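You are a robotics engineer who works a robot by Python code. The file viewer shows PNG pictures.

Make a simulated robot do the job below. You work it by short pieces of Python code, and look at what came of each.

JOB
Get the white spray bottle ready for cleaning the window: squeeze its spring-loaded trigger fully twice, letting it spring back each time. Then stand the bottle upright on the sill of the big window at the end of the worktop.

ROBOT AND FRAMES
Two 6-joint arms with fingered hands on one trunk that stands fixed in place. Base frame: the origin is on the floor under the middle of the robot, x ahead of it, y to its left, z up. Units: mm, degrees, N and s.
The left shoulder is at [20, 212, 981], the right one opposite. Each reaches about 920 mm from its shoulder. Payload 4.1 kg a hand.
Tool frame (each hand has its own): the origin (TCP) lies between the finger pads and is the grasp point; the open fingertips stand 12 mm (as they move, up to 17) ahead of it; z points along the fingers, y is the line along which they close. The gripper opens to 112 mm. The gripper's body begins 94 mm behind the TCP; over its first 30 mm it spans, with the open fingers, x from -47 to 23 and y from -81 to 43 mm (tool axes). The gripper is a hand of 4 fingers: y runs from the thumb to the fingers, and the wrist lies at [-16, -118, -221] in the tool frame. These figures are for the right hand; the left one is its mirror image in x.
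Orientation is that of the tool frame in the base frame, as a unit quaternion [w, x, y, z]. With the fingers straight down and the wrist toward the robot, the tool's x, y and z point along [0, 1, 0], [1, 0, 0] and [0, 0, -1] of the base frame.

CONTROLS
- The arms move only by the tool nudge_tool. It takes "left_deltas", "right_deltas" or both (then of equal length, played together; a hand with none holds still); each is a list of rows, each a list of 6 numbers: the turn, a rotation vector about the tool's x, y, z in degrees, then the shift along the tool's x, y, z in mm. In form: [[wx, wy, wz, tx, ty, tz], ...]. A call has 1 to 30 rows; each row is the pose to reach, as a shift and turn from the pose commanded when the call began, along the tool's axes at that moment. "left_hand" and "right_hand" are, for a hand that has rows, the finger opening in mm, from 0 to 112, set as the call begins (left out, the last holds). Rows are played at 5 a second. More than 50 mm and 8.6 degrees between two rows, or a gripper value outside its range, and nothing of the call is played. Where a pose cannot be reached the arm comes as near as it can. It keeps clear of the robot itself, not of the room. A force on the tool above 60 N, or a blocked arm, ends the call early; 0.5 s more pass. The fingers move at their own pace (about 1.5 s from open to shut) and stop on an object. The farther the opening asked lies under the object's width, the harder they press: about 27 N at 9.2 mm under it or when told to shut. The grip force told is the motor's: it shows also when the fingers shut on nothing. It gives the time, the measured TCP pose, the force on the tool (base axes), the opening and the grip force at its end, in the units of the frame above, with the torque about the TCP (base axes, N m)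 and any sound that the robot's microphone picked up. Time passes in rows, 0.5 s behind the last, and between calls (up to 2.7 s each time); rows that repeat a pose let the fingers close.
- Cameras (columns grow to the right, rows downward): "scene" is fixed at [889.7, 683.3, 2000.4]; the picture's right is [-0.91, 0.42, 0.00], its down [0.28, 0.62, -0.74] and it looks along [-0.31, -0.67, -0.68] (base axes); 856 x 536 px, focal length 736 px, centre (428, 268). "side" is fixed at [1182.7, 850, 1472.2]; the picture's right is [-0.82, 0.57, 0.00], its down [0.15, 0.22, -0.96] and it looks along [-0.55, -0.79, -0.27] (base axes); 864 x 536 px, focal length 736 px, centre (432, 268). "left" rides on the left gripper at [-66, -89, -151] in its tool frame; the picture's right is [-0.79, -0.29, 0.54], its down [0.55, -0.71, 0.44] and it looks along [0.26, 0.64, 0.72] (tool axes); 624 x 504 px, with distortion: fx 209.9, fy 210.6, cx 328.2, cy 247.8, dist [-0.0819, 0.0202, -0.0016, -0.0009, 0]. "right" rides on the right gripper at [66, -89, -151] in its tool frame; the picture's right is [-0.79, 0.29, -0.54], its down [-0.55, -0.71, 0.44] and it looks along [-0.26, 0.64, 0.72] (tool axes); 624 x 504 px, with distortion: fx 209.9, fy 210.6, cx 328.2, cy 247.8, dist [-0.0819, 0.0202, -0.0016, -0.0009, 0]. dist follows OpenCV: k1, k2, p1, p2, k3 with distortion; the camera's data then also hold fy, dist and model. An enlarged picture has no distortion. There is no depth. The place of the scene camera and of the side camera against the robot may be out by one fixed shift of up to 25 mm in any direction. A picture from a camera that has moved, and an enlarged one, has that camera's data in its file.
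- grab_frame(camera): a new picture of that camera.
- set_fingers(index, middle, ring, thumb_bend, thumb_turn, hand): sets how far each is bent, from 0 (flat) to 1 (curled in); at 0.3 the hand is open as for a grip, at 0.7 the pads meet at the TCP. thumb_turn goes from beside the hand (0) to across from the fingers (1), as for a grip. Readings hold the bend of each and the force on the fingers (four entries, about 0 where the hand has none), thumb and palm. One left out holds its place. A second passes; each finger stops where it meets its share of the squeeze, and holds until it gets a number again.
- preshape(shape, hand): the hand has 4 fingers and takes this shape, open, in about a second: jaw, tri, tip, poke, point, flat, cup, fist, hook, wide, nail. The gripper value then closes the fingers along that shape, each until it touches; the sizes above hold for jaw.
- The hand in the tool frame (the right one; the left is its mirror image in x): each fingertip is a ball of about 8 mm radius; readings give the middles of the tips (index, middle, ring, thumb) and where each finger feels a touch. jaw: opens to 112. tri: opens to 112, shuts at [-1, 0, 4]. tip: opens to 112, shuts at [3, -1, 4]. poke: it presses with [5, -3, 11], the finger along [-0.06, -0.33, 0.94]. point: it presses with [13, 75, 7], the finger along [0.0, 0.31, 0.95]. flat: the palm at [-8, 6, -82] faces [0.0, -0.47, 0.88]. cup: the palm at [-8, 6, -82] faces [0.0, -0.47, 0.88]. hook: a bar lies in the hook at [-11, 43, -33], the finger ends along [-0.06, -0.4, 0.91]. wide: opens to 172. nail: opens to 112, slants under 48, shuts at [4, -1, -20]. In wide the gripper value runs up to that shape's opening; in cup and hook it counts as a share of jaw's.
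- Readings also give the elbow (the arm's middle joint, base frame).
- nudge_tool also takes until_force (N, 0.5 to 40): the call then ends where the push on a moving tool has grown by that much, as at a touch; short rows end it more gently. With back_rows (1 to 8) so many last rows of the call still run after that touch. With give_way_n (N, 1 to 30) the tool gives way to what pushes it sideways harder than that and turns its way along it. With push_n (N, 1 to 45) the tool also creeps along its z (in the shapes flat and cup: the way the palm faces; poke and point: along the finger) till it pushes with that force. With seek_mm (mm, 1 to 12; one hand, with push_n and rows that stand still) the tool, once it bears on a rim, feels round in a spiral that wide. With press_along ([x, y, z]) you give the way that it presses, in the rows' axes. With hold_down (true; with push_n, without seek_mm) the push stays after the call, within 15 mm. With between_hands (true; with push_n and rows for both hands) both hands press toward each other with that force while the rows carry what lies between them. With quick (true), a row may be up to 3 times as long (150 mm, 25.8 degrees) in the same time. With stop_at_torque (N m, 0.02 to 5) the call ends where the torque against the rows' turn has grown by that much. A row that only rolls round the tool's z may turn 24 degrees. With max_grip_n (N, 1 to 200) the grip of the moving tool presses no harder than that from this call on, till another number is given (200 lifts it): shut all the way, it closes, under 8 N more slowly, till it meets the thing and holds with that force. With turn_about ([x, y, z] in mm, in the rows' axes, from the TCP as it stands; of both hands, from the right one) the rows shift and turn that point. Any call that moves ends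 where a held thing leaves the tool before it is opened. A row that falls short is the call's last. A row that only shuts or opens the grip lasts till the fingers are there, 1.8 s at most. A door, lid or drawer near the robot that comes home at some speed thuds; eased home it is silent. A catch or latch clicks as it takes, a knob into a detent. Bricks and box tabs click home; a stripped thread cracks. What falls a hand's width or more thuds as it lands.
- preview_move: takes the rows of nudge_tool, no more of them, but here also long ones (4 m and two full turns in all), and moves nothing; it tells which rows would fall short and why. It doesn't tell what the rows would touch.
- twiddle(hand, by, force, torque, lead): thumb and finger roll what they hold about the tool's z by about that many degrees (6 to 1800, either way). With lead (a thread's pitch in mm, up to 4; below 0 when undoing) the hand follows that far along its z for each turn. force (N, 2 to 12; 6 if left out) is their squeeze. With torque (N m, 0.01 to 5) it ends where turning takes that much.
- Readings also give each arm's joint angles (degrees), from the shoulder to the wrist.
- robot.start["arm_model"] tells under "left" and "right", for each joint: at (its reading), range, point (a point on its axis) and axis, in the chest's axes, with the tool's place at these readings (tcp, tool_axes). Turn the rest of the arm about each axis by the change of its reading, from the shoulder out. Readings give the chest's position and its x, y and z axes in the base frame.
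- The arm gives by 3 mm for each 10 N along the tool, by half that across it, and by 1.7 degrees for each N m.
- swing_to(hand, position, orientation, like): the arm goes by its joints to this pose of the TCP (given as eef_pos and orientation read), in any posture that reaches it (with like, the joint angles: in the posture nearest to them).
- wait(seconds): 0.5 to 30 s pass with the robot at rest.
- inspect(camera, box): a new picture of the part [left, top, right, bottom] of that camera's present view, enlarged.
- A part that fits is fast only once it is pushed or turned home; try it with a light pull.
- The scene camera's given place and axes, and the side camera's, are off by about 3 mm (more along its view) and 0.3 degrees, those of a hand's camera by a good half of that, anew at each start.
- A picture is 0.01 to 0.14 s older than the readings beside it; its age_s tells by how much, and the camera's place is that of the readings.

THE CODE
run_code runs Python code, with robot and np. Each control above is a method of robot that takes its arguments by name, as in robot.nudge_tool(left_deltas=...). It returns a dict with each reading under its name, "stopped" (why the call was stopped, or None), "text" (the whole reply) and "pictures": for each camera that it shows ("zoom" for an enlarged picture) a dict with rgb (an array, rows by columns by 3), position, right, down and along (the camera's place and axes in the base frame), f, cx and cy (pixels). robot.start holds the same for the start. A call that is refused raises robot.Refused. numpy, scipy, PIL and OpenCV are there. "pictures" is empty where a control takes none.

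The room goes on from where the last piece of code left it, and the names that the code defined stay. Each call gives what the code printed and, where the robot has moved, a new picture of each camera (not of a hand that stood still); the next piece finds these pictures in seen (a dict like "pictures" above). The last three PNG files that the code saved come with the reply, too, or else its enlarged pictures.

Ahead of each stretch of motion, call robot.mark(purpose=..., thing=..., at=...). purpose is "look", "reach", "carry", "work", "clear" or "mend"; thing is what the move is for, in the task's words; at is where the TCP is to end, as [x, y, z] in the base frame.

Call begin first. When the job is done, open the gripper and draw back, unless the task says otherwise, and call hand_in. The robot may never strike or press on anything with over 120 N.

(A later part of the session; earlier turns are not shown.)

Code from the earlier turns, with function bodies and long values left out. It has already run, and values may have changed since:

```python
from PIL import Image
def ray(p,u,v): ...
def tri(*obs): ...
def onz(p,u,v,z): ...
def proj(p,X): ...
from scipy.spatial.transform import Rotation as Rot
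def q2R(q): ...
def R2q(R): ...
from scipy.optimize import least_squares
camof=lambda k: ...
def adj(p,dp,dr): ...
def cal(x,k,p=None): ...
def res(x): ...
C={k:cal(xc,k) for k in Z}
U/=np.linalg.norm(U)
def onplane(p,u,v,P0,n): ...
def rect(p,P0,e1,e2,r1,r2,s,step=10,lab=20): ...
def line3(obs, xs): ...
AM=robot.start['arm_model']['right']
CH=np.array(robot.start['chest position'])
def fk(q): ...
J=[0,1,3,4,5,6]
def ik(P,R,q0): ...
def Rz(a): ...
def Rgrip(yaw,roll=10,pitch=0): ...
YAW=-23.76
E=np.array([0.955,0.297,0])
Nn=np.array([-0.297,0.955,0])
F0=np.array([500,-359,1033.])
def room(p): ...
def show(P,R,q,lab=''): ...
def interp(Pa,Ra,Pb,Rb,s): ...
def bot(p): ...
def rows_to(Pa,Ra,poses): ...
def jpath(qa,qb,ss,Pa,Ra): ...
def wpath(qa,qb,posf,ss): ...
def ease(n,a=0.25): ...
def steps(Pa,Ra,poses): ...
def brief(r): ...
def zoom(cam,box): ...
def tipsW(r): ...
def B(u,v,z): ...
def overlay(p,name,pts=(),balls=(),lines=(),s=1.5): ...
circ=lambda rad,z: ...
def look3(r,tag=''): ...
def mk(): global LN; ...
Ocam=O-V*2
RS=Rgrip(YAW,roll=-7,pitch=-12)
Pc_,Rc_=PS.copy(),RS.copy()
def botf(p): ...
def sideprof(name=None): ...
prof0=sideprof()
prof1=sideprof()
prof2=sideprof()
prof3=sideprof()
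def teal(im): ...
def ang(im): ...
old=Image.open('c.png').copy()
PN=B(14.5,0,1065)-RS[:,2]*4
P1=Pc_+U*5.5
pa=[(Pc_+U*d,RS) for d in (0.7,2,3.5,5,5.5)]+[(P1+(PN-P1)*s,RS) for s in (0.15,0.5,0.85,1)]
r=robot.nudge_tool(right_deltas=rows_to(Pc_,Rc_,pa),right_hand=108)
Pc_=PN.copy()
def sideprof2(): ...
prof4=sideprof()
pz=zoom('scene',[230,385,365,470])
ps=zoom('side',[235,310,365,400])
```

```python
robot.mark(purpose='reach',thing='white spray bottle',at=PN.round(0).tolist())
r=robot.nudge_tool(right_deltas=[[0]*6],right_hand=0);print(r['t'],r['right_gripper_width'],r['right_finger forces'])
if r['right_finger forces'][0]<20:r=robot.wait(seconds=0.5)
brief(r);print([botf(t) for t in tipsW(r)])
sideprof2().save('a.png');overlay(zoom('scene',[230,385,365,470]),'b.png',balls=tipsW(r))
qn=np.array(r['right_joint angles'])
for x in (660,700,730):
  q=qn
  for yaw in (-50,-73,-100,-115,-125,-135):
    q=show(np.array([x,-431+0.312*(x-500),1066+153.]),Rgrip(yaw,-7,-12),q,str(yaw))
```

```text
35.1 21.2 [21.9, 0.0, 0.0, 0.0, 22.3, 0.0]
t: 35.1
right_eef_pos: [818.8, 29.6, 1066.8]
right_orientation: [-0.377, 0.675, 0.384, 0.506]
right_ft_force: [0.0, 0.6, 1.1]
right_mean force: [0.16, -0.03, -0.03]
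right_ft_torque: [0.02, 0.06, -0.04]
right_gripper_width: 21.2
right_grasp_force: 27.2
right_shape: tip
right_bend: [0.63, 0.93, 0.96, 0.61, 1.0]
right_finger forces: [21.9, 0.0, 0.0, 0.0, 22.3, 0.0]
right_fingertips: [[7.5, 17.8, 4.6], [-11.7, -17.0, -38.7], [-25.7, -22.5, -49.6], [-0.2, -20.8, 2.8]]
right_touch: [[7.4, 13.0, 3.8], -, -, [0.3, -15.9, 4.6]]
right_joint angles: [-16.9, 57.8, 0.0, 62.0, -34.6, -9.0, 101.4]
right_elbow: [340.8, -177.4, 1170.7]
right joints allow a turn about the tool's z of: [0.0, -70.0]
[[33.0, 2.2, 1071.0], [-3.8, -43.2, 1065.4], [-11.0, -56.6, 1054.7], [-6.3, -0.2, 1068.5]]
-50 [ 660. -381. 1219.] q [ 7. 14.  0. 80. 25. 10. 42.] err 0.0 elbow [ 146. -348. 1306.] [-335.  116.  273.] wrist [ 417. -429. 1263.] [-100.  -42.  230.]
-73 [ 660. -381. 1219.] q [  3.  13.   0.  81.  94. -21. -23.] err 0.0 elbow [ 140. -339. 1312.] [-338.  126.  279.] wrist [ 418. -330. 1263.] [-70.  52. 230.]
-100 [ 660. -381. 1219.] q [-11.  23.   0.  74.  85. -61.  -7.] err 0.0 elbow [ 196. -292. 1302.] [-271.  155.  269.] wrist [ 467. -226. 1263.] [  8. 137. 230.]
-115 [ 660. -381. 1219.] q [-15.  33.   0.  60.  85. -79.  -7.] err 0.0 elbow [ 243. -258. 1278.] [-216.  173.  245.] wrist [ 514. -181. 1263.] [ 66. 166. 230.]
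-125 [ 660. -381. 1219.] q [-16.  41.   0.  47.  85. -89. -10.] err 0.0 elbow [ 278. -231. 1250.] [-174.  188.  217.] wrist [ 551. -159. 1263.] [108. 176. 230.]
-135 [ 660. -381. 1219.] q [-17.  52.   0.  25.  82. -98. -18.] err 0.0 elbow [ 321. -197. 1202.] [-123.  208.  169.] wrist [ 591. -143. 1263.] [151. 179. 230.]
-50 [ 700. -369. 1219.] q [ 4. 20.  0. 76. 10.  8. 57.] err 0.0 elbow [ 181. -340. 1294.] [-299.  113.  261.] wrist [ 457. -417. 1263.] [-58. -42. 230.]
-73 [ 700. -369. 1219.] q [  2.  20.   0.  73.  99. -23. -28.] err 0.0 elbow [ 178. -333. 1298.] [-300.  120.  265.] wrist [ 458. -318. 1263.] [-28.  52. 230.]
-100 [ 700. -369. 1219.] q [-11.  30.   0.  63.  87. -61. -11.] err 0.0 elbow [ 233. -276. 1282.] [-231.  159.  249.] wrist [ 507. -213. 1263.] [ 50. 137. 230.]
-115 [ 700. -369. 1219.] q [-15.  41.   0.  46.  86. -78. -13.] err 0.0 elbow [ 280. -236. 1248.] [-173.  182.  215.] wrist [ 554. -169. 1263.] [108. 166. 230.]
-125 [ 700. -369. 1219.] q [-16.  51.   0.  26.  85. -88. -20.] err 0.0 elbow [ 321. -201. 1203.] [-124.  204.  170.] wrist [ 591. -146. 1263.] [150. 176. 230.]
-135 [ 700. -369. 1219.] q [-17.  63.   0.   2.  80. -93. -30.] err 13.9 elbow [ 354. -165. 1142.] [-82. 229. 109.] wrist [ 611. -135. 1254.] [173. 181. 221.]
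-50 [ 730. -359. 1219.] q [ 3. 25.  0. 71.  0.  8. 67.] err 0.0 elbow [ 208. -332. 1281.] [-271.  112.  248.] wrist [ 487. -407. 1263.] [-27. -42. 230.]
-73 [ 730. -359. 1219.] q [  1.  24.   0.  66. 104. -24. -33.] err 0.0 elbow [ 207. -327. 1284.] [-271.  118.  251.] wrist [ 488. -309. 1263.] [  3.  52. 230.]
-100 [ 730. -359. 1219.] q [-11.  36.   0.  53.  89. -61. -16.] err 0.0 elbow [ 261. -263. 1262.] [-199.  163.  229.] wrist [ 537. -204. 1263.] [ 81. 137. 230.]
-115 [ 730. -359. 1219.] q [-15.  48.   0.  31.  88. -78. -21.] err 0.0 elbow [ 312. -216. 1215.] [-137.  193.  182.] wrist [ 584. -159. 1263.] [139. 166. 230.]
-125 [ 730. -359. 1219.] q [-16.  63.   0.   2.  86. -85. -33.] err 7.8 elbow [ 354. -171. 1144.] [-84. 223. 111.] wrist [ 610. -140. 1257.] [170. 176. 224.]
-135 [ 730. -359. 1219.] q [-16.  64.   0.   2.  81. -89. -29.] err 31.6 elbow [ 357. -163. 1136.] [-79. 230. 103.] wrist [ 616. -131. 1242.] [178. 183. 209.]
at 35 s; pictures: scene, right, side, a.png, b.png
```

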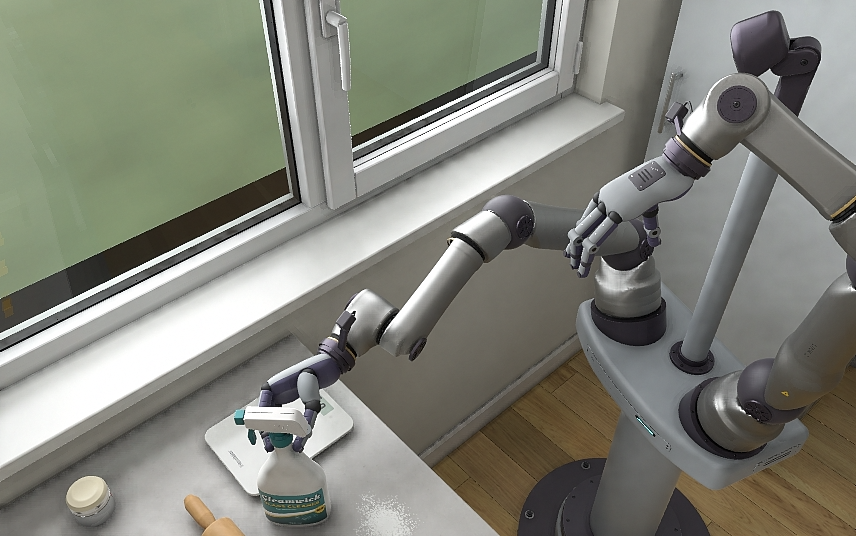

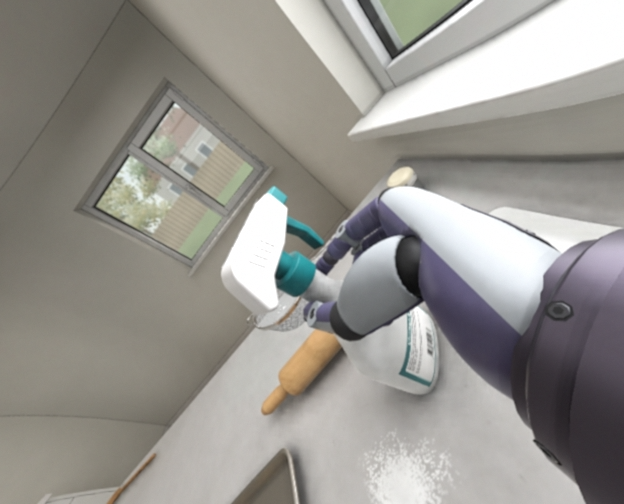

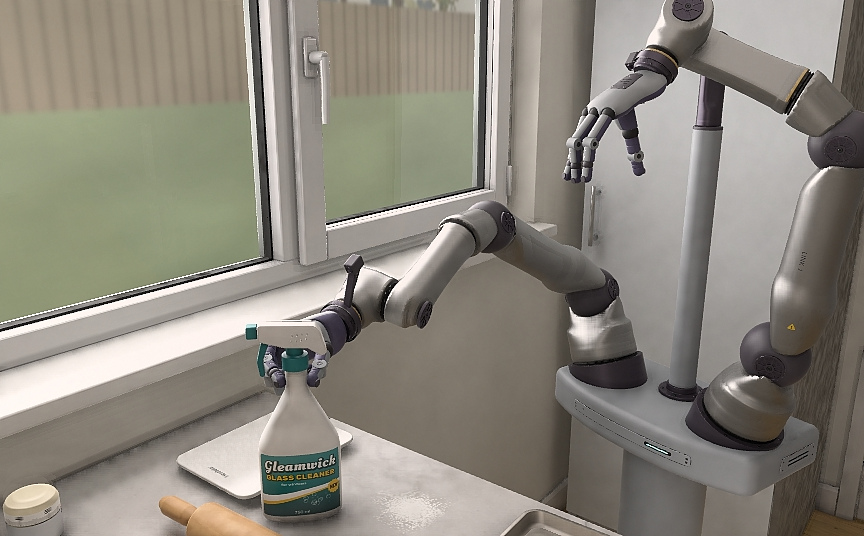

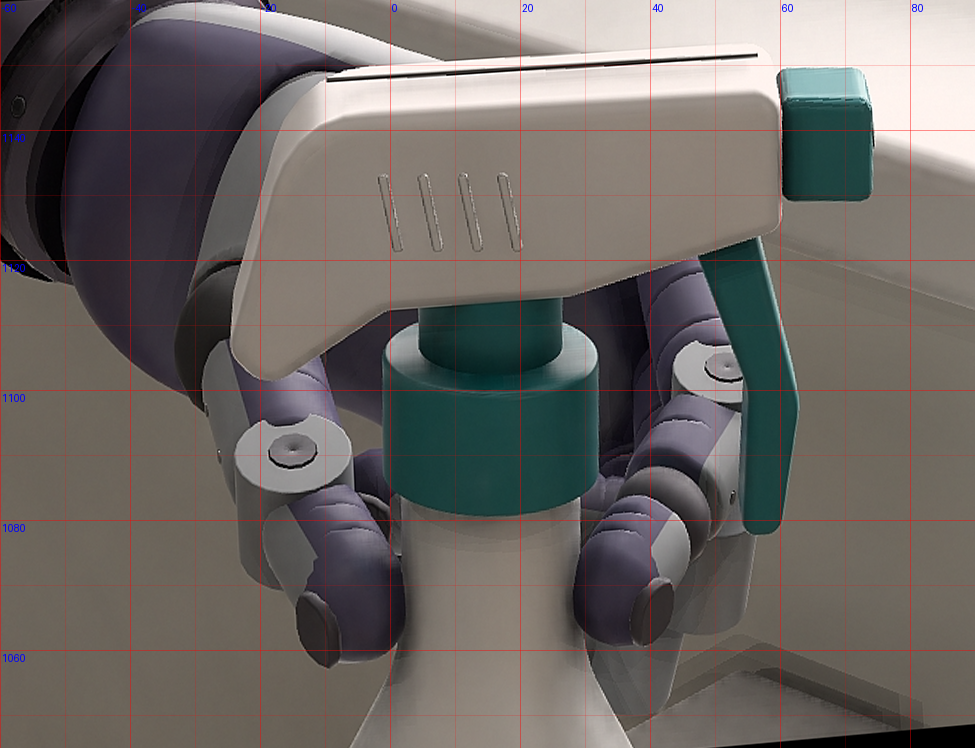

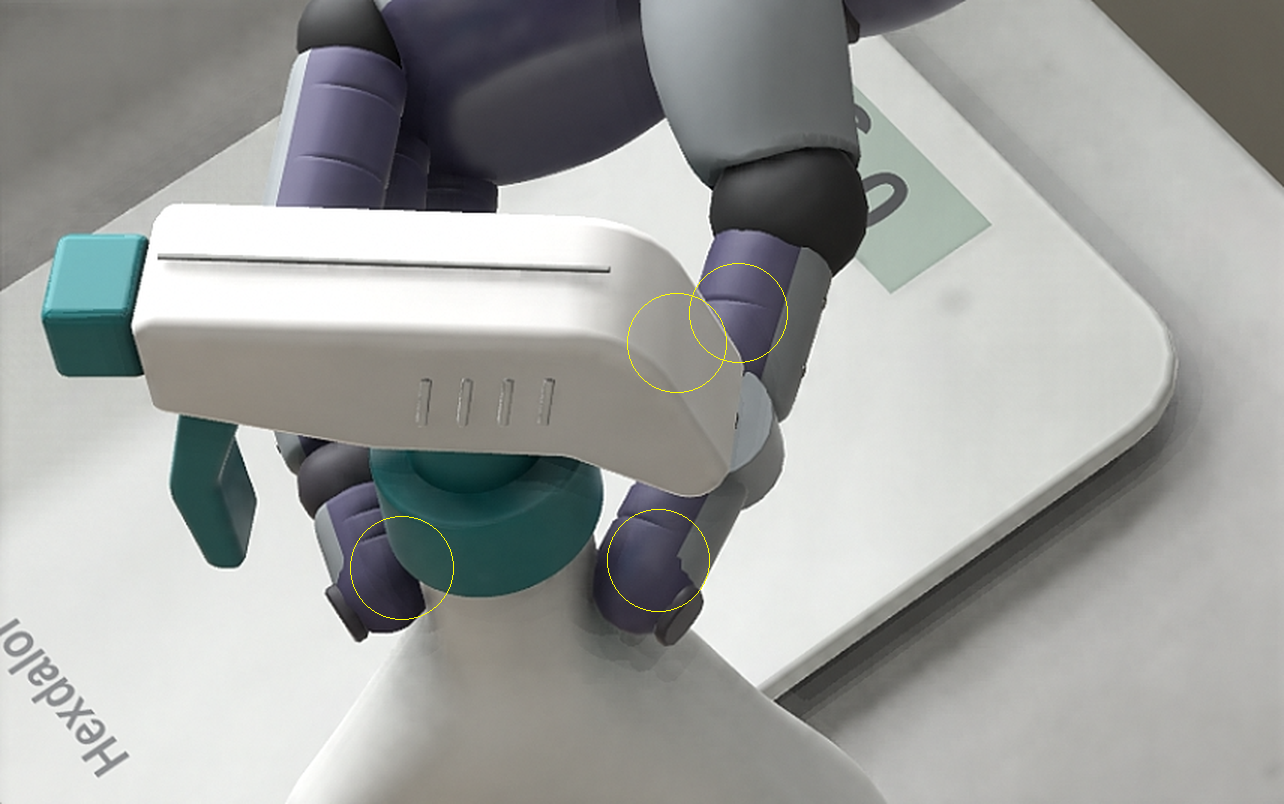

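```python
YE=-120
RE=Rgrip(YE,-7,-12)
neck_t=RS.T@(B(14.5,0.5,PN[2])-PN)
NE=np.array([678,-431+0.312*178,0])-Nn*2
PE=NE+[0,0,PN[2]+153]-RE@neck_t
PH=PE+[0,0,24]
sm=lambda t:(lambda t:t*t*(3-2*t))(np.clip(t,0,1))
N=26;pa=[]
for t in np.linspace(0,1,N+1)[1:]:
    sxy=sm((t-0.12)/0.88);sz=sm(t/0.62);sy=sm((t-0.04)/0.86)
    P=PN+(PH-PN)*sxy;P[2]=PN[2]+(PH[2]-PN[2])*sz
    pa.append((P,Rgrip(YAW+(YE-YAW)*sy,-7,-12)))
q=qn
for (P,R),sx in zip(pa,steps(Pc_,Rc_,pa)):
    q,e=ik(P,R,q);pts=fk(q)[2];print(P.round(0),sx.round(1),q.round(0),round(e,1),'base',room(P-[0,0,186]),'wrist',room(pts[5]),'elb',room(pts[3]))
print(robot.preview_move(right_deltas=rows_to(Pc_,Rc_,pa+[(PE-[0,0,8],RE)]))['text'])
```

```text
[ 819.   29. 1068.] [2. 0.] [-17.  58.   0.  62. -35.  -9. 102.] 0.0 base [ 420.  276. -151.] wrist [187. 191.  79.] elb [-100.  220.  139.]
[ 819.   29. 1073.] [5.5 0.5] [-17.  58.   0.  61. -33.  -7. 100.] 0.0 base [ 420.  276. -146.] wrist [186. 193.  84.] elb [-101.  223.  141.]
[ 819.   29. 1082.] [8.6 1.6] [-19.  57.   0.  58. -19.  -4.  88.] 0.0 base [ 420.  276. -137.] wrist [184. 199.  93.] elb [-102.  230.  145.]
[ 818.   27. 1093.] [11.3  2.5] [-20.  57.   0.  54.  -3.   1.  72.] 6.0 base [ 418.  274. -126.] wrist [182. 200. 102.] elb [-103.  233.  148.]
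[ 816.   21. 1106.] [14.7  3.4] [-19.  56.   0.  54.  -2.   0.  72.] 16.6 base [ 415.  269. -113.] wrist [177. 195. 110.] elb [-108.  230.  154.]
[ 812.   11. 1121.] [18.1  4.1] [-11.  53.   0.  53. 160.  -2. -92.] 0.0 base [408. 261. -98.] wrist [163. 226. 132.] elb [-120.  182.  154.]
[ 808.   -2. 1137.] [21.2  4.8] [-15.  51.   0.  50. 129. -11. -59.] 0.0 base [400. 250. -82.] wrist [153. 235. 148.] elb [-127.  195.  170.]
[ 802.  -18. 1153.] [23.9  5.3] [-17.  48.   0.  50. 114. -17. -43.] 0.0 base [389. 236. -66.] wrist [142. 244. 164.] elb [-137.  205.  186.]
[ 795.  -37. 1170.] [26.   5.7] [-19.  46.   0.  51. 106. -24. -34.] 0.0 base [377. 220. -49.] wrist [132. 253. 181.] elb [-147.  212.  199.]
[ 787.  -59. 1186.] [27.7  6.1] [-21.  45.   0.  51. 101. -31. -29.] 0.0 base [364. 202. -33.] wrist [123. 261. 197.] elb [-155.  218.  209.]
[ 779.  -82. 1201.] [28.8  6.3] [-23.  43.   0.  51.  99. -39. -25.] 0.0 base [349. 182. -18.] wrist [116. 267. 212.] elb [-162.  222.  217.]
[ 770. -106. 1214.] [29.4  6.4] [-24.  42.   0.  50.  97. -46. -23.] 0.0 base [333. 161.  -5.] wrist [112. 272. 225.] elb [-167.  226.  222.]
[ 761. -132. 1226.] [29.5  6.4] [-25.  42.   0.  49.  95. -53. -22.] 0.0 base [317. 139.   7.] wrist [109. 274. 237.] elb [-169.  229.  224.]
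[ 752. -158. 1234.] [29.3  6.4] [-25.  42.   0.  47.  94. -59. -21.] 0.0 base [300. 117.  15.] wrist [109. 274. 246.] elb [-169.  231.  225.]
[ 743. -185. 1240.] [28.7  6.2] [-25.  42.   0.  45.  92. -65. -21.] 0.0 base [283.  94.  21.] wrist [110. 271. 251.] elb [-168.  232.  224.]
[ 733. -211. 1243.] [28.   5.9] [-25.  43.   0.  44.  91. -70. -20.] 0.0 base [267.  72.  24.] wrist [112. 266. 254.] elb [-166.  231.  222.]
[ 724. -237. 1243.] [27.3  5.5] [-24.  43.   0.  43.  90. -74. -19.] 0.0 base [250.  50.  24.] wrist [115. 258. 254.] elb [-163.  229.  219.]
[ 715. -261. 1243.] [26.3  5. ] [-23.  44.   0.  41.  88. -78. -18.] 0.0 base [235.  29.  24.] wrist [118. 248. 254.] elb [-161.  226.  216.]
[ 707. -285. 1243.] [24.8  4.4] [-22.  44.   0.  40.  88. -81. -18.] 0.0 base [220.   9.  24.] wrist [120. 236. 254.] elb [-158.  222.  213.]
[ 699. -306. 1243.] [22.9  3.7] [-21.  44.   0.  38.  87. -84. -18.] 0.0 base [206.  -9.  24.] wrist [122. 224. 254.] elb [-157.  217.  211.]
[ 692. -326. 1243.] [20.5  2.9] [-20.  44.   0.  38.  86. -85. -18.] 0.0 base [194. -25.  24.] wrist [121. 211. 254.] elb [-157.  211.  209.]
[ 686. -342. 1243.] [17.8  2. ] [-19.  43.   0.  38.  86. -86. -18.] 0.0 base [183. -40.  24.] wrist [119. 200. 254.] elb [-160.  205.  210.]
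[ 682. -356. 1243.] [14.6  1. ] [-18.  42.   0.  40.  86. -86. -17.] 0.0 base [174. -51.  24.] wrist [114. 189. 254.] elb [-165.  199.  213.]
[ 678. -366. 1243.] [10.9  0.1] [-17.  41.   0.  42.  86. -85. -16.] 0.0 base [168. -60.  24.] wrist [108. 180. 254.] elb [-171.  193.  217.]
[ 676. -373. 1243.] [6.9 0. ] [-17.  40.   0.  43.  86. -85. -16.] 0.0 base [164. -65.  24.] wrist [104. 175. 254.] elb [-176.  190.  220.]
[ 675. -375. 1243.] [2.4 0. ] [-16.  40.   0.  43.  86. -84. -16.] 0.0 base [162. -67.  24.] wrist [103. 173. 254.] elb [-177.  188.  221.]
right hand would fall short: row 4, 5, 6, 7, 8, 9, 10, 11, 12, 13, 14, 15, 16, 17, 18, 19, 20, 21, 22, 23, 24, 25, 26, 27 (row 4: the arm can't take that pose from this posture; short by 9.0 mm and 2.0 degrees; another posture of the arm reaches the last pose)
right fingertips at the last pose, as now bent (base frame): [[671.0, -393.0, 1216.0], [650.0, -339.0, 1211.0], [641.0, -326.0, 1198.0], [688.0, -358.0, 1213.0]]
at 35 s; pictures: scene, side
```

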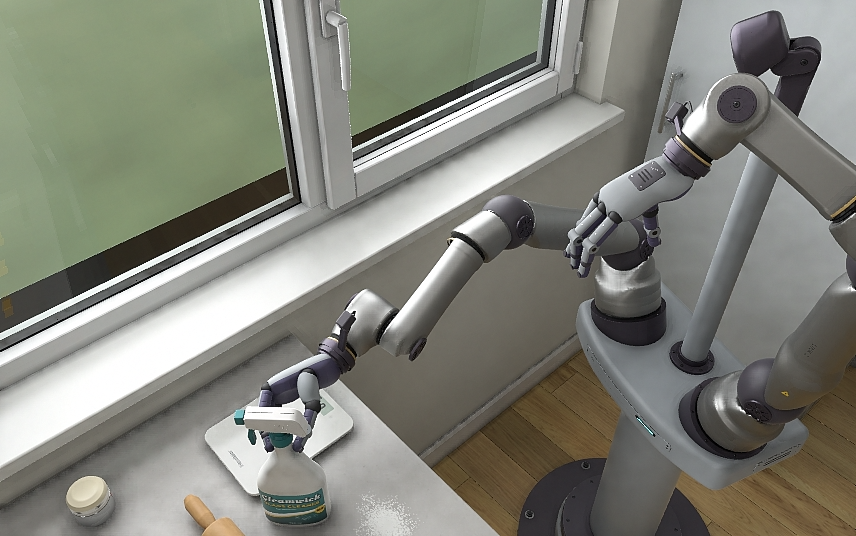

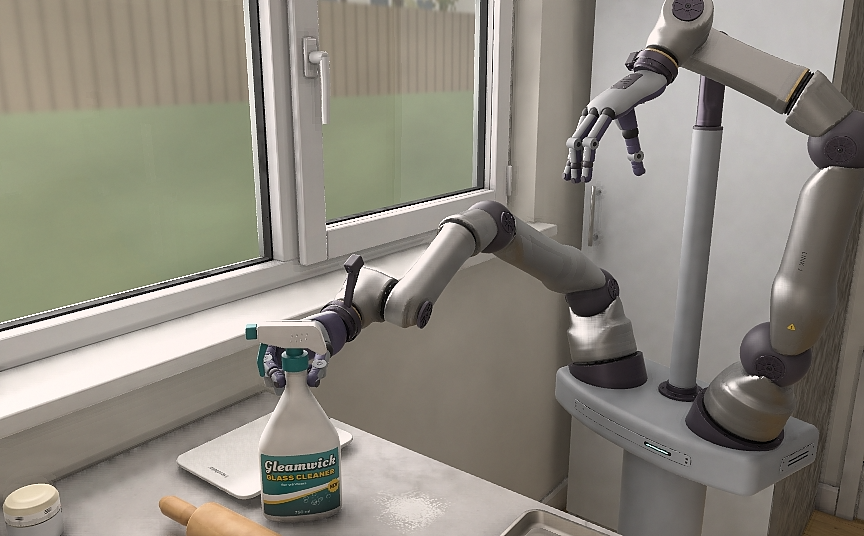

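```python
AX=np.array(AM['axis'],float);AX[J]/=np.linalg.norm(AX[J],axis=1)[:,None];PT=np.array(AM['point'],float)
def fkv(Q):
    n=len(Q);R=np.tile(np.eye(3),(n,1,1));t=np.zeros((n,3))
    for j,i in enumerate(J):
        Ri=Rot.from_rotvec(np.radians(Q[:,j]-AM['at'][i])[:,None]*AX[i]).as_matrix()
        t=np.einsum('nij,nj->ni',R,PT[i]-Ri@PT[i])+t;R=R@Ri
    return R@np.array(AM['tcp'])+t+CH,R@np.array(AM['tool_axes']).T
qa,_=ik(PN,RS,qn);qb,_=ik(PH,RE,[-16,40,0,43,86,-84,-16]);up=RS[2]
N=28
def full(x):return np.vstack([qa[J],qa[J],x.reshape(-1,6),qb[J],qb[J]])
def cost(x):
    Q=full(x);P,R=fkv(Q);W=np.array([1,1,.7,.5,.6,.5])
    lat=np.linalg.norm(P[:,:2]-PN[:2],axis=1);dz=P[:,2]-PN[2];n=(P-F0)@Nn
    yaw=np.unwrap(np.arctan2(R[:,1,1],R[:,0,1]))
    return np.r_[(np.diff(Q,2,axis=0)*W).ravel()*2,(np.diff(Q,axis=0)*W).ravel()*.25,np.diff(P,2,axis=0).ravel()*.6,np.diff(P,axis=0).ravel()*.06,np.diff(np.degrees(yaw),2)*1.5,
      ((R[:,2,:]-up)*2000).ravel(),
      np.maximum(0,45*np.tanh(lat/45*1.0)-dz)*2,np.maximum(0,PH[2]-np.logaddexp(0,(n-85)/12)*12*1.3-P[:,2]-0.5)*2,np.maximum(0,P[:,2]-PH[2]-8),
      np.maximum(0,Q[:,4]-qa[5]-0.3)*6,np.maximum(0,-(n+71.5))]
x0=np.array([qa[J]+(qb[J]-qa[J])*s for s in ease(N)[:-1]]).ravel()
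so=least_squares(cost,x0,max_nfev=60);Q=full(so.x)[2:-1];P_,R_=fkv(Q);print(so.cost)
pa=[]
for p,R in zip(P_,R_):
    M=R@Rgrip(0,-7,-12).T;pa.append((p,Rgrip(np.degrees(np.arctan2(M[1,0],M[0,0])),-7,-12)))
pa[-1]=(PH,RE)
for q,(P,R),sx in zip(Q,pa,steps(Pc_,Rc_,pa)):
    qq=np.zeros(7);qq[J]=q;pts=fk(qq)[2];print(P.round(0),round(np.degrees(np.arctan2(R[1,1],R[0,1]))),sx.round(1),q.round(0),'base',room(P-[0,0,186]),'wrist',room(pts[5]),'elb',room(pts[3]))
print(robot.preview_move(right_deltas=rows_to(Pc_,Rc_,pa+[(PE-[0,0,8],RE)]))['text'])
```

```text
153.8379697207548
[ 815.   28. 1070.] -25 [5.6 0. ] [-17.  57.  63. -33.  -9. 100.] base [ 416.  276. -149.] wrist [183. 191.  81.] elb [-103.  220.  144.]
[ 809.   25. 1077.] -25 [9.8 0.1] [-17.  55.  65. -31.  -9.  98.] base [ 409.  275. -142.] wrist [176. 190.  88.] elb [-109.  218.  153.]
[ 800.   21. 1085.] -25 [12.7  0.2] [-18.  53.  67. -27.  -9.  94.] base [ 399.  274. -134.] wrist [166. 190.  96.] elb [-118.  217.  165.]
[ 789.   16. 1093.] -26 [14.6  0.4] [-18.  50.  70. -21.  -8.  89.] base [ 387.  272. -126.] wrist [154. 189. 104.] elb [-128.  215.  178.]
[ 777.    9. 1100.] -26 [15.5  0.6] [-19.  48.  72. -15.  -8.  83.] base [ 374.  269. -119.] wrist [140. 188. 111.] elb [-140.  212.  191.]
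[ 765.    0. 1105.] -27 [16.   0.9] [-19.  45.  75.  -6.  -8.  75.] base [ 359.  264. -114.] wrist [124. 188. 116.] elb [-153.  209.  204.]
[ 752.  -10. 1109.] -29 [16.6  1.3] [-19.  42.  78.   3.  -9.  66.] base [ 344.  258. -110.] wrist [107. 187. 120.] elb [-165.  205.  216.]
[ 740.  -21. 1111.] -30 [17.1  1.8] [-19.  40.  80.  13.  -9.  56.] base [ 329.  251. -108.] wrist [ 90. 187. 122.] elb [-179.  201.  226.]
[ 728.  -34. 1114.] -33 [17.4  2.2] [-19.  37.  82.  24. -10.  46.] base [ 314.  243. -105.] wrist [ 72. 189. 125.] elb [-192.  197.  236.]
[ 717.  -47. 1118.] -36 [17.5  2.8] [-19.  34.  84.  34. -12.  37.] base [ 300.  233. -101.] wrist [ 56. 191. 129.] elb [-205.  192.  244.]
[ 708.  -61. 1123.] -39 [17.8  3.4] [-19.  32.  86.  44. -14.  27.] base [287. 223. -96.] wrist [ 41. 195. 134.] elb [-218.  188.  252.]
[ 700.  -76. 1131.] -43 [18.6  4.1] [-19.  30.  87.  54. -17.  19.] base [275. 210. -88.] wrist [ 28. 200. 142.] elb [-230.  186.  259.]
[ 695.  -92. 1142.] -48 [20.1  4.7] [-19.  28.  87.  62. -21.  12.] base [265. 197. -77.] wrist [ 18. 207. 153.] elb [-241.  184.  264.]
[ 691. -109. 1155.] -53 [22.   5.2] [-20.  26.  87.  70. -25.   6.] base [256. 182. -64.] wrist [ 11. 214. 166.] elb [-250.  184.  269.]
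[ 688. -128. 1171.] -58 [23.9  5.5] [-21.  25.  86.  76. -31.   1.] base [249. 165. -48.] wrist [  7. 221. 182.] elb [-257.  185.  273.]
[ 686. -147. 1187.] -64 [25.2  5.7] [-21.  25.  84.  80. -36.  -3.] base [241. 147. -32.] wrist [  7. 227. 198.] elb [-262.  186.  275.]
[ 685. -167. 1203.] -70 [26.   5.9] [-22.  24.  81.  84. -42.  -6.] base [234. 128. -16.] wrist [  9. 231. 214.] elb [-263.  188.  276.]
[ 684. -189. 1218.] -76 [26.1  6. ] [-23.  25.  78.  86. -48.  -8.] base [226. 108.  -1.] wrist [ 13. 234. 229.] elb [-261.  190.  276.]
[ 683. -211. 1230.] -82 [25.9  6. ] [-23.  26.  74.  87. -54. -10.] base [219.  87.  11.] wrist [ 20. 235. 241.] elb [-256.  192.  275.]
[ 683. -235. 1240.] -88 [25.5  6.1] [-23.  27.  70.  88. -60. -11.] base [211.  64.  21.] wrist [ 30. 232. 251.] elb [-249.  194.  271.]
[ 682. -259. 1246.] -94 [24.8  6. ] [-22.  29.  66.  88. -65. -12.] base [204.  41.  27.] wrist [ 41. 228. 257.] elb [-239.  195.  266.]
[ 681. -283. 1249.] -100 [23.9  5.8] [-22.  30.  62.  88. -70. -13.] base [196.  19.  30.] wrist [ 52. 221. 260.] elb [-229.  195.  260.]
[ 680. -305. 1251.] -105 [22.6  5.4] [-21.  32.  58.  88. -74. -13.] base [188.  -2.  32.] wrist [ 64. 212. 262.] elb [-217.  195.  253.]
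[ 679. -326. 1250.] -110 [20.7  4.9] [-20.  34.  54.  87. -77. -14.] base [181. -22.  31.] wrist [ 76. 203. 261.] elb [-206.  194.  245.]
[ 678. -344. 1248.] -114 [18.2  4.2] [-19.  36.  50.  87. -80. -15.] base [174. -38.  29.] wrist [ 86. 193. 260.] elb [-195.  192.  237.]
[ 676. -359. 1246.] -118 [15.   3.4] [-18.  38.  47.  86. -82. -15.] base [169. -52.  27.] wrist [ 94. 184. 257.] elb [-187.  191.  230.]
[ 675. -369. 1244.] -120 [10.9  2.4] [-17.  39.  45.  86. -84. -15.] base [164. -62.  25.] wrist [ 99. 177. 255.] elb [-181.  189.  224.]
[ 675. -375. 1243.] -121 [6.  1.3] [-16.  40.  43.  86. -84. -16.] base [162. -67.  24.] wrist [103. 173. 254.] elb [-177.  188.  221.]
every row is in reach
right fingertips at the last pose, as now bent (base frame): [[671.0, -393.0, 1216.0], [650.0, -339.0, 1211.0], [641.0, -326.0, 1198.0], [688.0, -358.0, 1213.0]]
at 35 s; pictures: scene, side
```

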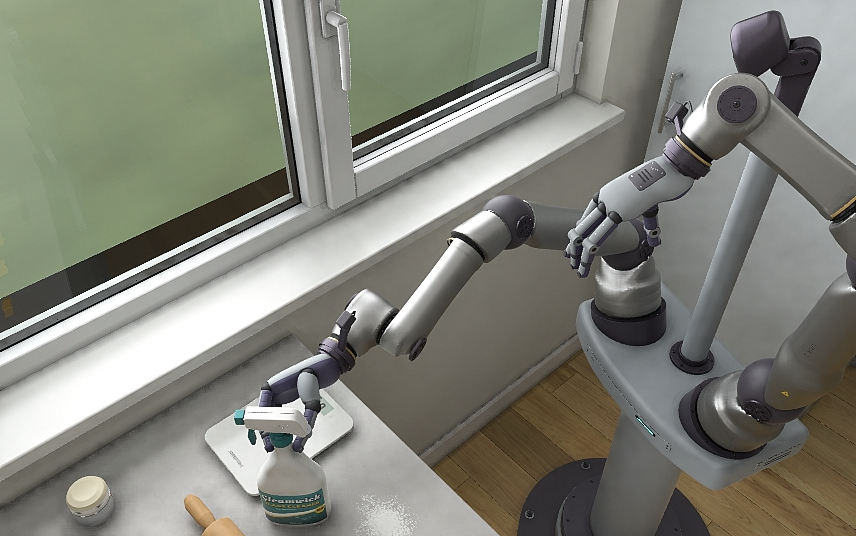

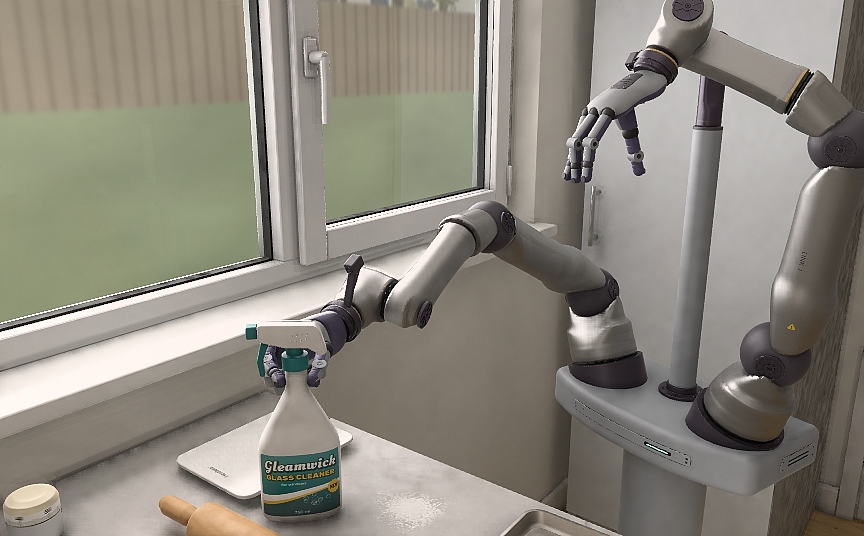

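```python
YE=-108;RE=Rgrip(YE,-7,-12)
NE=np.array([745,-431+0.312*245,0])-Nn*2
PE=NE+[0,0,PN[2]+153]-RE@neck_t;PH=PE+[0,0,24]
qb,e=ik(PH,RE,[-16,40,0,43,86,-84,-16]);print(qb.round(0),e,room(NE))
x0=np.array([qa[J]+(qb[J]-qa[J])*s for s in ease(N)[:-1]]).ravel()
so=least_squares(cost,x0,max_nfev=60);Q=full(so.x)[2:-1];P_,R_=fkv(Q);print(so.cost)
P_=P_+(PN-fkv(qa[J][None])[0][0])
pa=[]
for p,R in zip(P_,R_):
    M=R@Rgrip(0,-7,-12).T;pa.append((p,Rgrip(np.degrees(np.arctan2(M[1,0],M[0,0])),-7,-12)))
pa[-1]=(PH,RE)
sc=[onz(C['sceneS'],u,v,898) for u,v in ((350,492),(690,255))];print('scale edge',sc)
ne=np.cross([0,0,1],sc[0]-sc[1]);ne/=np.linalg.norm(ne)
for q,(P,R),sx in zip(Q,pa,steps(Pc_,Rc_,pa)):
    u_=R[:,1]*[1,1,0];u_/=np.linalg.norm(u_);c=abs(u_@ne);ext=((53*c)**1.5+(32*np.sqrt(1-c*c))**1.5)**(2/3)
    print(P.round(0),round(np.degrees(np.arctan2(R[1,1],R[0,1]))),sx.round(1),q.round(0),'base',room(P-[0,0,186]),'gap to scale',round((P+R@neck_t-sc[0])@ne-ext))
print(robot.preview_move(right_deltas=rows_to(Pc_,Rc_,pa+[(PE-[0,0,8],RE)]))['text'])
```

```text
[-14.  45.   0.  31.  91. -71. -26.] 2.204482433125579e-13 [  235.   -71. -1033.]
150.58985583735637
scale edge [array([874.9, -14.4, 898. ]), array([693.3, -70.1, 898. ])]
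[ 815.   28. 1070.] -25 [5.6 0. ] [-17.  57.  63. -33.  -9. 100.] base [ 416.  276. -149.] gap to scale 14
[ 809.   25. 1077.] -25 [9.8 0.1] [-17.  55.  65. -31.  -9.  98.] base [ 409.  275. -142.] gap to scale 13
[ 800.   22. 1085.] -25 [12.7  0.2] [-18.  53.  67. -27.  -9.  94.] base [ 399.  274. -134.] gap to scale 12
[ 789.   16. 1093.] -26 [14.4  0.3] [-18.  51.  70. -22.  -8.  89.] base [ 388.  272. -126.] gap to scale 10
[ 778.    9. 1100.] -26 [15.2  0.6] [-19.  48.  72. -15.  -8.  83.] base [ 374.  269. -119.] gap to scale 6
[ 765.    1. 1105.] -27 [15.5  0.9] [-19.  45.  75.  -7.  -8.  75.] base [ 360.  265. -114.] gap to scale 2
[ 754.   -9. 1108.] -29 [15.7  1.3] [-19.  43.  77.   3.  -9.  66.] base [ 346.  259. -111.] gap to scale -5
[ 742.  -20. 1110.] -30 [15.9  1.7] [-19.  40.  79.  13.  -9.  57.] base [ 332.  252. -109.] gap to scale -12
[ 732.  -32. 1113.] -33 [15.9  2.2] [-19.  38.  81.  24. -10.  46.] base [ 319.  244. -106.] gap to scale -21
[ 723.  -44. 1116.] -35 [15.9  2.7] [-19.  36.  83.  34. -11.  36.] base [ 306.  234. -103.] gap to scale -32
[ 716.  -58. 1121.] -38 [16.   3.2] [-19.  34.  84.  45. -13.  27.] base [296. 223. -98.] gap to scale -44
[ 711.  -72. 1128.] -42 [16.8  3.8] [-19.  32.  84.  55. -15.  18.] base [287. 211. -91.] gap to scale -57
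[ 708.  -87. 1139.] -47 [18.5  4.3] [-19.  30.  84.  64. -18.  10.] base [280. 198. -80.] gap to scale -71
[ 708. -103. 1152.] -51 [20.7  4.7] [-19.  29.  83.  71. -22.   3.] base [275. 183. -67.] gap to scale -87
[ 709. -120. 1168.] -56 [22.9  4.9] [-19.  28.  81.  78. -26.  -3.] base [271. 166. -51.] gap to scale -104
[ 711. -138. 1184.] -61 [24.5  5.1] [-20.  28.  78.  83. -31.  -7.] base [267. 149. -35.] gap to scale -122
[ 714. -157. 1201.] -66 [25.3  5.1] [-20.  28.  75.  87. -36. -11.] base [265. 130. -18.] gap to scale -142
[ 718. -177. 1216.] -72 [25.6  5.2] [-20.  29.  71.  90. -41. -14.] base [262. 109.  -3.] gap to scale -162
[ 722. -198. 1229.] -77 [25.3  5.2] [-20.  30.  66.  91. -46. -17.] base [260.  88.  10.] gap to scale -184
[ 726. -220. 1239.] -82 [24.8  5.2] [-20.  31.  62.  92. -51. -19.] base [257.  65.  20.] gap to scale -207
[ 730. -243. 1246.] -87 [24.1  5.1] [-19.  33.  57.  93. -55. -20.] base [254.  42.  27.] gap to scale -231
[ 733. -266. 1250.] -92 [23.2  4.8] [-19.  35.  52.  93. -59. -21.] base [251.  20.  31.] gap to scale -253
[ 736. -287. 1251.] -96 [21.9  4.5] [-18.  37.  47.  93. -62. -22.] base [247.  -2.  32.] gap to scale -275
[ 738. -307. 1250.] -100 [20.  4.] [-17.  40.  43.  92. -65. -23.] base [243. -21.  31.] gap to scale -294
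[ 740. -325. 1249.] -104 [17.6  3.4] [-16.  42.  39.  92. -67. -24.] base [239. -39.  30.] gap to scale -311
[ 741. -339. 1246.] -106 [14.5  2.7] [-15.  43.  35.  92. -69. -25.] base [236. -53.  27.] gap to scale -325
[ 741. -349. 1244.] -108 [10.6  1.9] [-14.  45.  33.  91. -70. -25.] base [233. -63.  25.] gap to scale -335
[ 741. -355. 1243.] -109 [5.8 1. ] [-14.  45.  31.  91. -71. -26.] base [232. -68.  24.] gap to scale -340
every row is in reach
right fingertips at the last pose, as now bent (base frame): [[742.0, -373.0, 1216.0], [709.0, -325.0, 1211.0], [698.0, -314.0, 1198.0], [751.0, -336.0, 1213.0]]
at 35 s; pictures: scene, side
```

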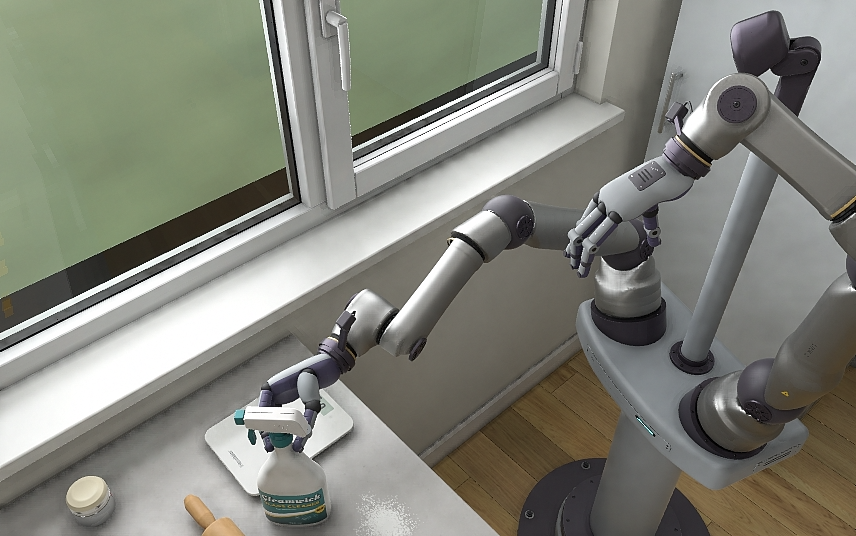

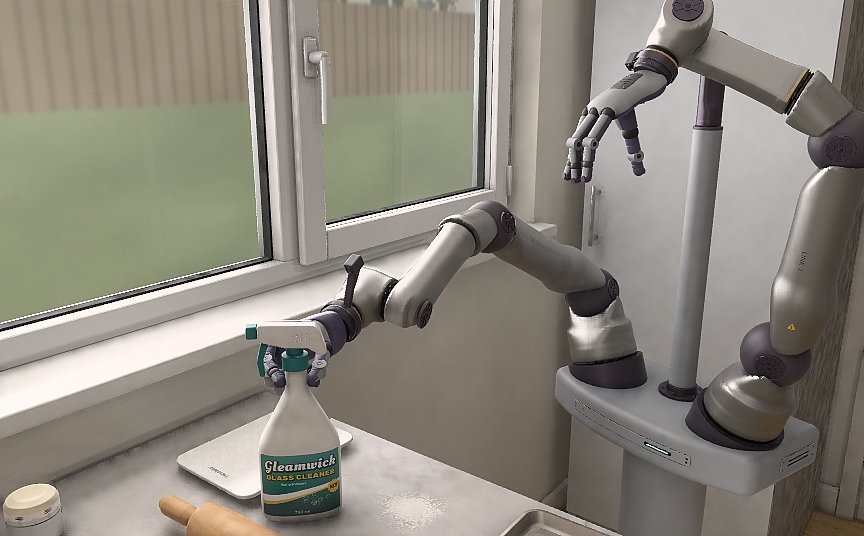

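```python
robot.mark(purpose='carry',thing='white spray bottle',at=PE.round(0).tolist())
r=robot.nudge_tool(right_deltas=rows_to(Pc_,Rc_,pa));Pc_,Rc_=PH.copy(),RE.copy();print(PH);brief(r)
def bottle_lines(Nw,yaw,zb):
    u=np.array([np.cos(np.radians(yaw)),np.sin(np.radians(yaw)),0]);v=np.cross([0,0,1],u);o=np.r_[Nw[:2],zb-880]
    b=lambda a,c,z:o+a*u+c*v+[0,0,z]
    A=np.linspace(0,2*np.pi,60);se=lambda t:np.sign(t)*abs(t)**(2/2.8)
    return [[b(16.5*np.cos(a),16.5*np.sin(a),z) for a in A] for z in (1105,1087)]+[[b(41.2,0,1151.1),b(-25.1,0,1147.7)],[b(52*se(np.cos(a)),31*se(np.sin(a)),882) for a in A]]
sill=[[F0+E*e+Nn*n for e in (0,450)] for n in (0,-138)]
Nw=np.array(r['right_eef_pos'])+q2R(r['right_orientation'])@neck_t;zb=Nw[2]-(1066.8-880);print(Nw,zb,room(Nw))
L=bottle_lines(Nw,YE,zb)+sill
zA=zoom('side',[110,110,330,340]);overlay(zA,'a.png',lines=L,s=1.8)
zB=zoom('scene',[130,90,350,330]);overlay(zB,'b.png',lines=L,s=1.8)
zC=zoom('left',[330,0,480,150]);overlay(zC,'c.png',lines=L,s=1.8)
```

```text
[ 741.39738214 -355.10641919 1242.83164676]
t: 41.1
right_eef_pos: [741.0, -354.3, 1243.0]
right_orientation: [0.061, 0.758, -0.167, 0.628]
right_ft_force: [-0.6, -0.4, -8.1]
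right_ft_torque: [-0.02, 0.03, 0.02]
right_gripper_width: 18.8
right_grasp_force: 26.9
right_shape: tip
right_bend: [0.63, 1.0, 1.0, 0.61, 1.0]
right_finger forces: [27.2, 0.0, 0.0, 0.0, 26.6, 0.0]
right_fingertips: [[7.5, 17.8, 4.6], [-11.0, -19.8, -54.7], [-27.5, -23.7, -62.2], [-0.2, -20.8, 2.8]]
right_touch: [[7.1, 12.7, 4.5], -, -, [0.3, -14.7, 2.8]]
right_joint angles: [-14.2, 45.2, 0.0, 31.7, 91.2, -70.9, -25.5]
right_elbow: [300.3, -226.8, 1227.5]
right joints allow a turn about the tool's z of: [20.0, -180.0]
[ 745.19784658 -355.65969232 1243.01658185] 1056.2165818536623 [235. -70. 210.]
at 41 s; pictures: scene, right, side, a.png, b.png, c.png
```

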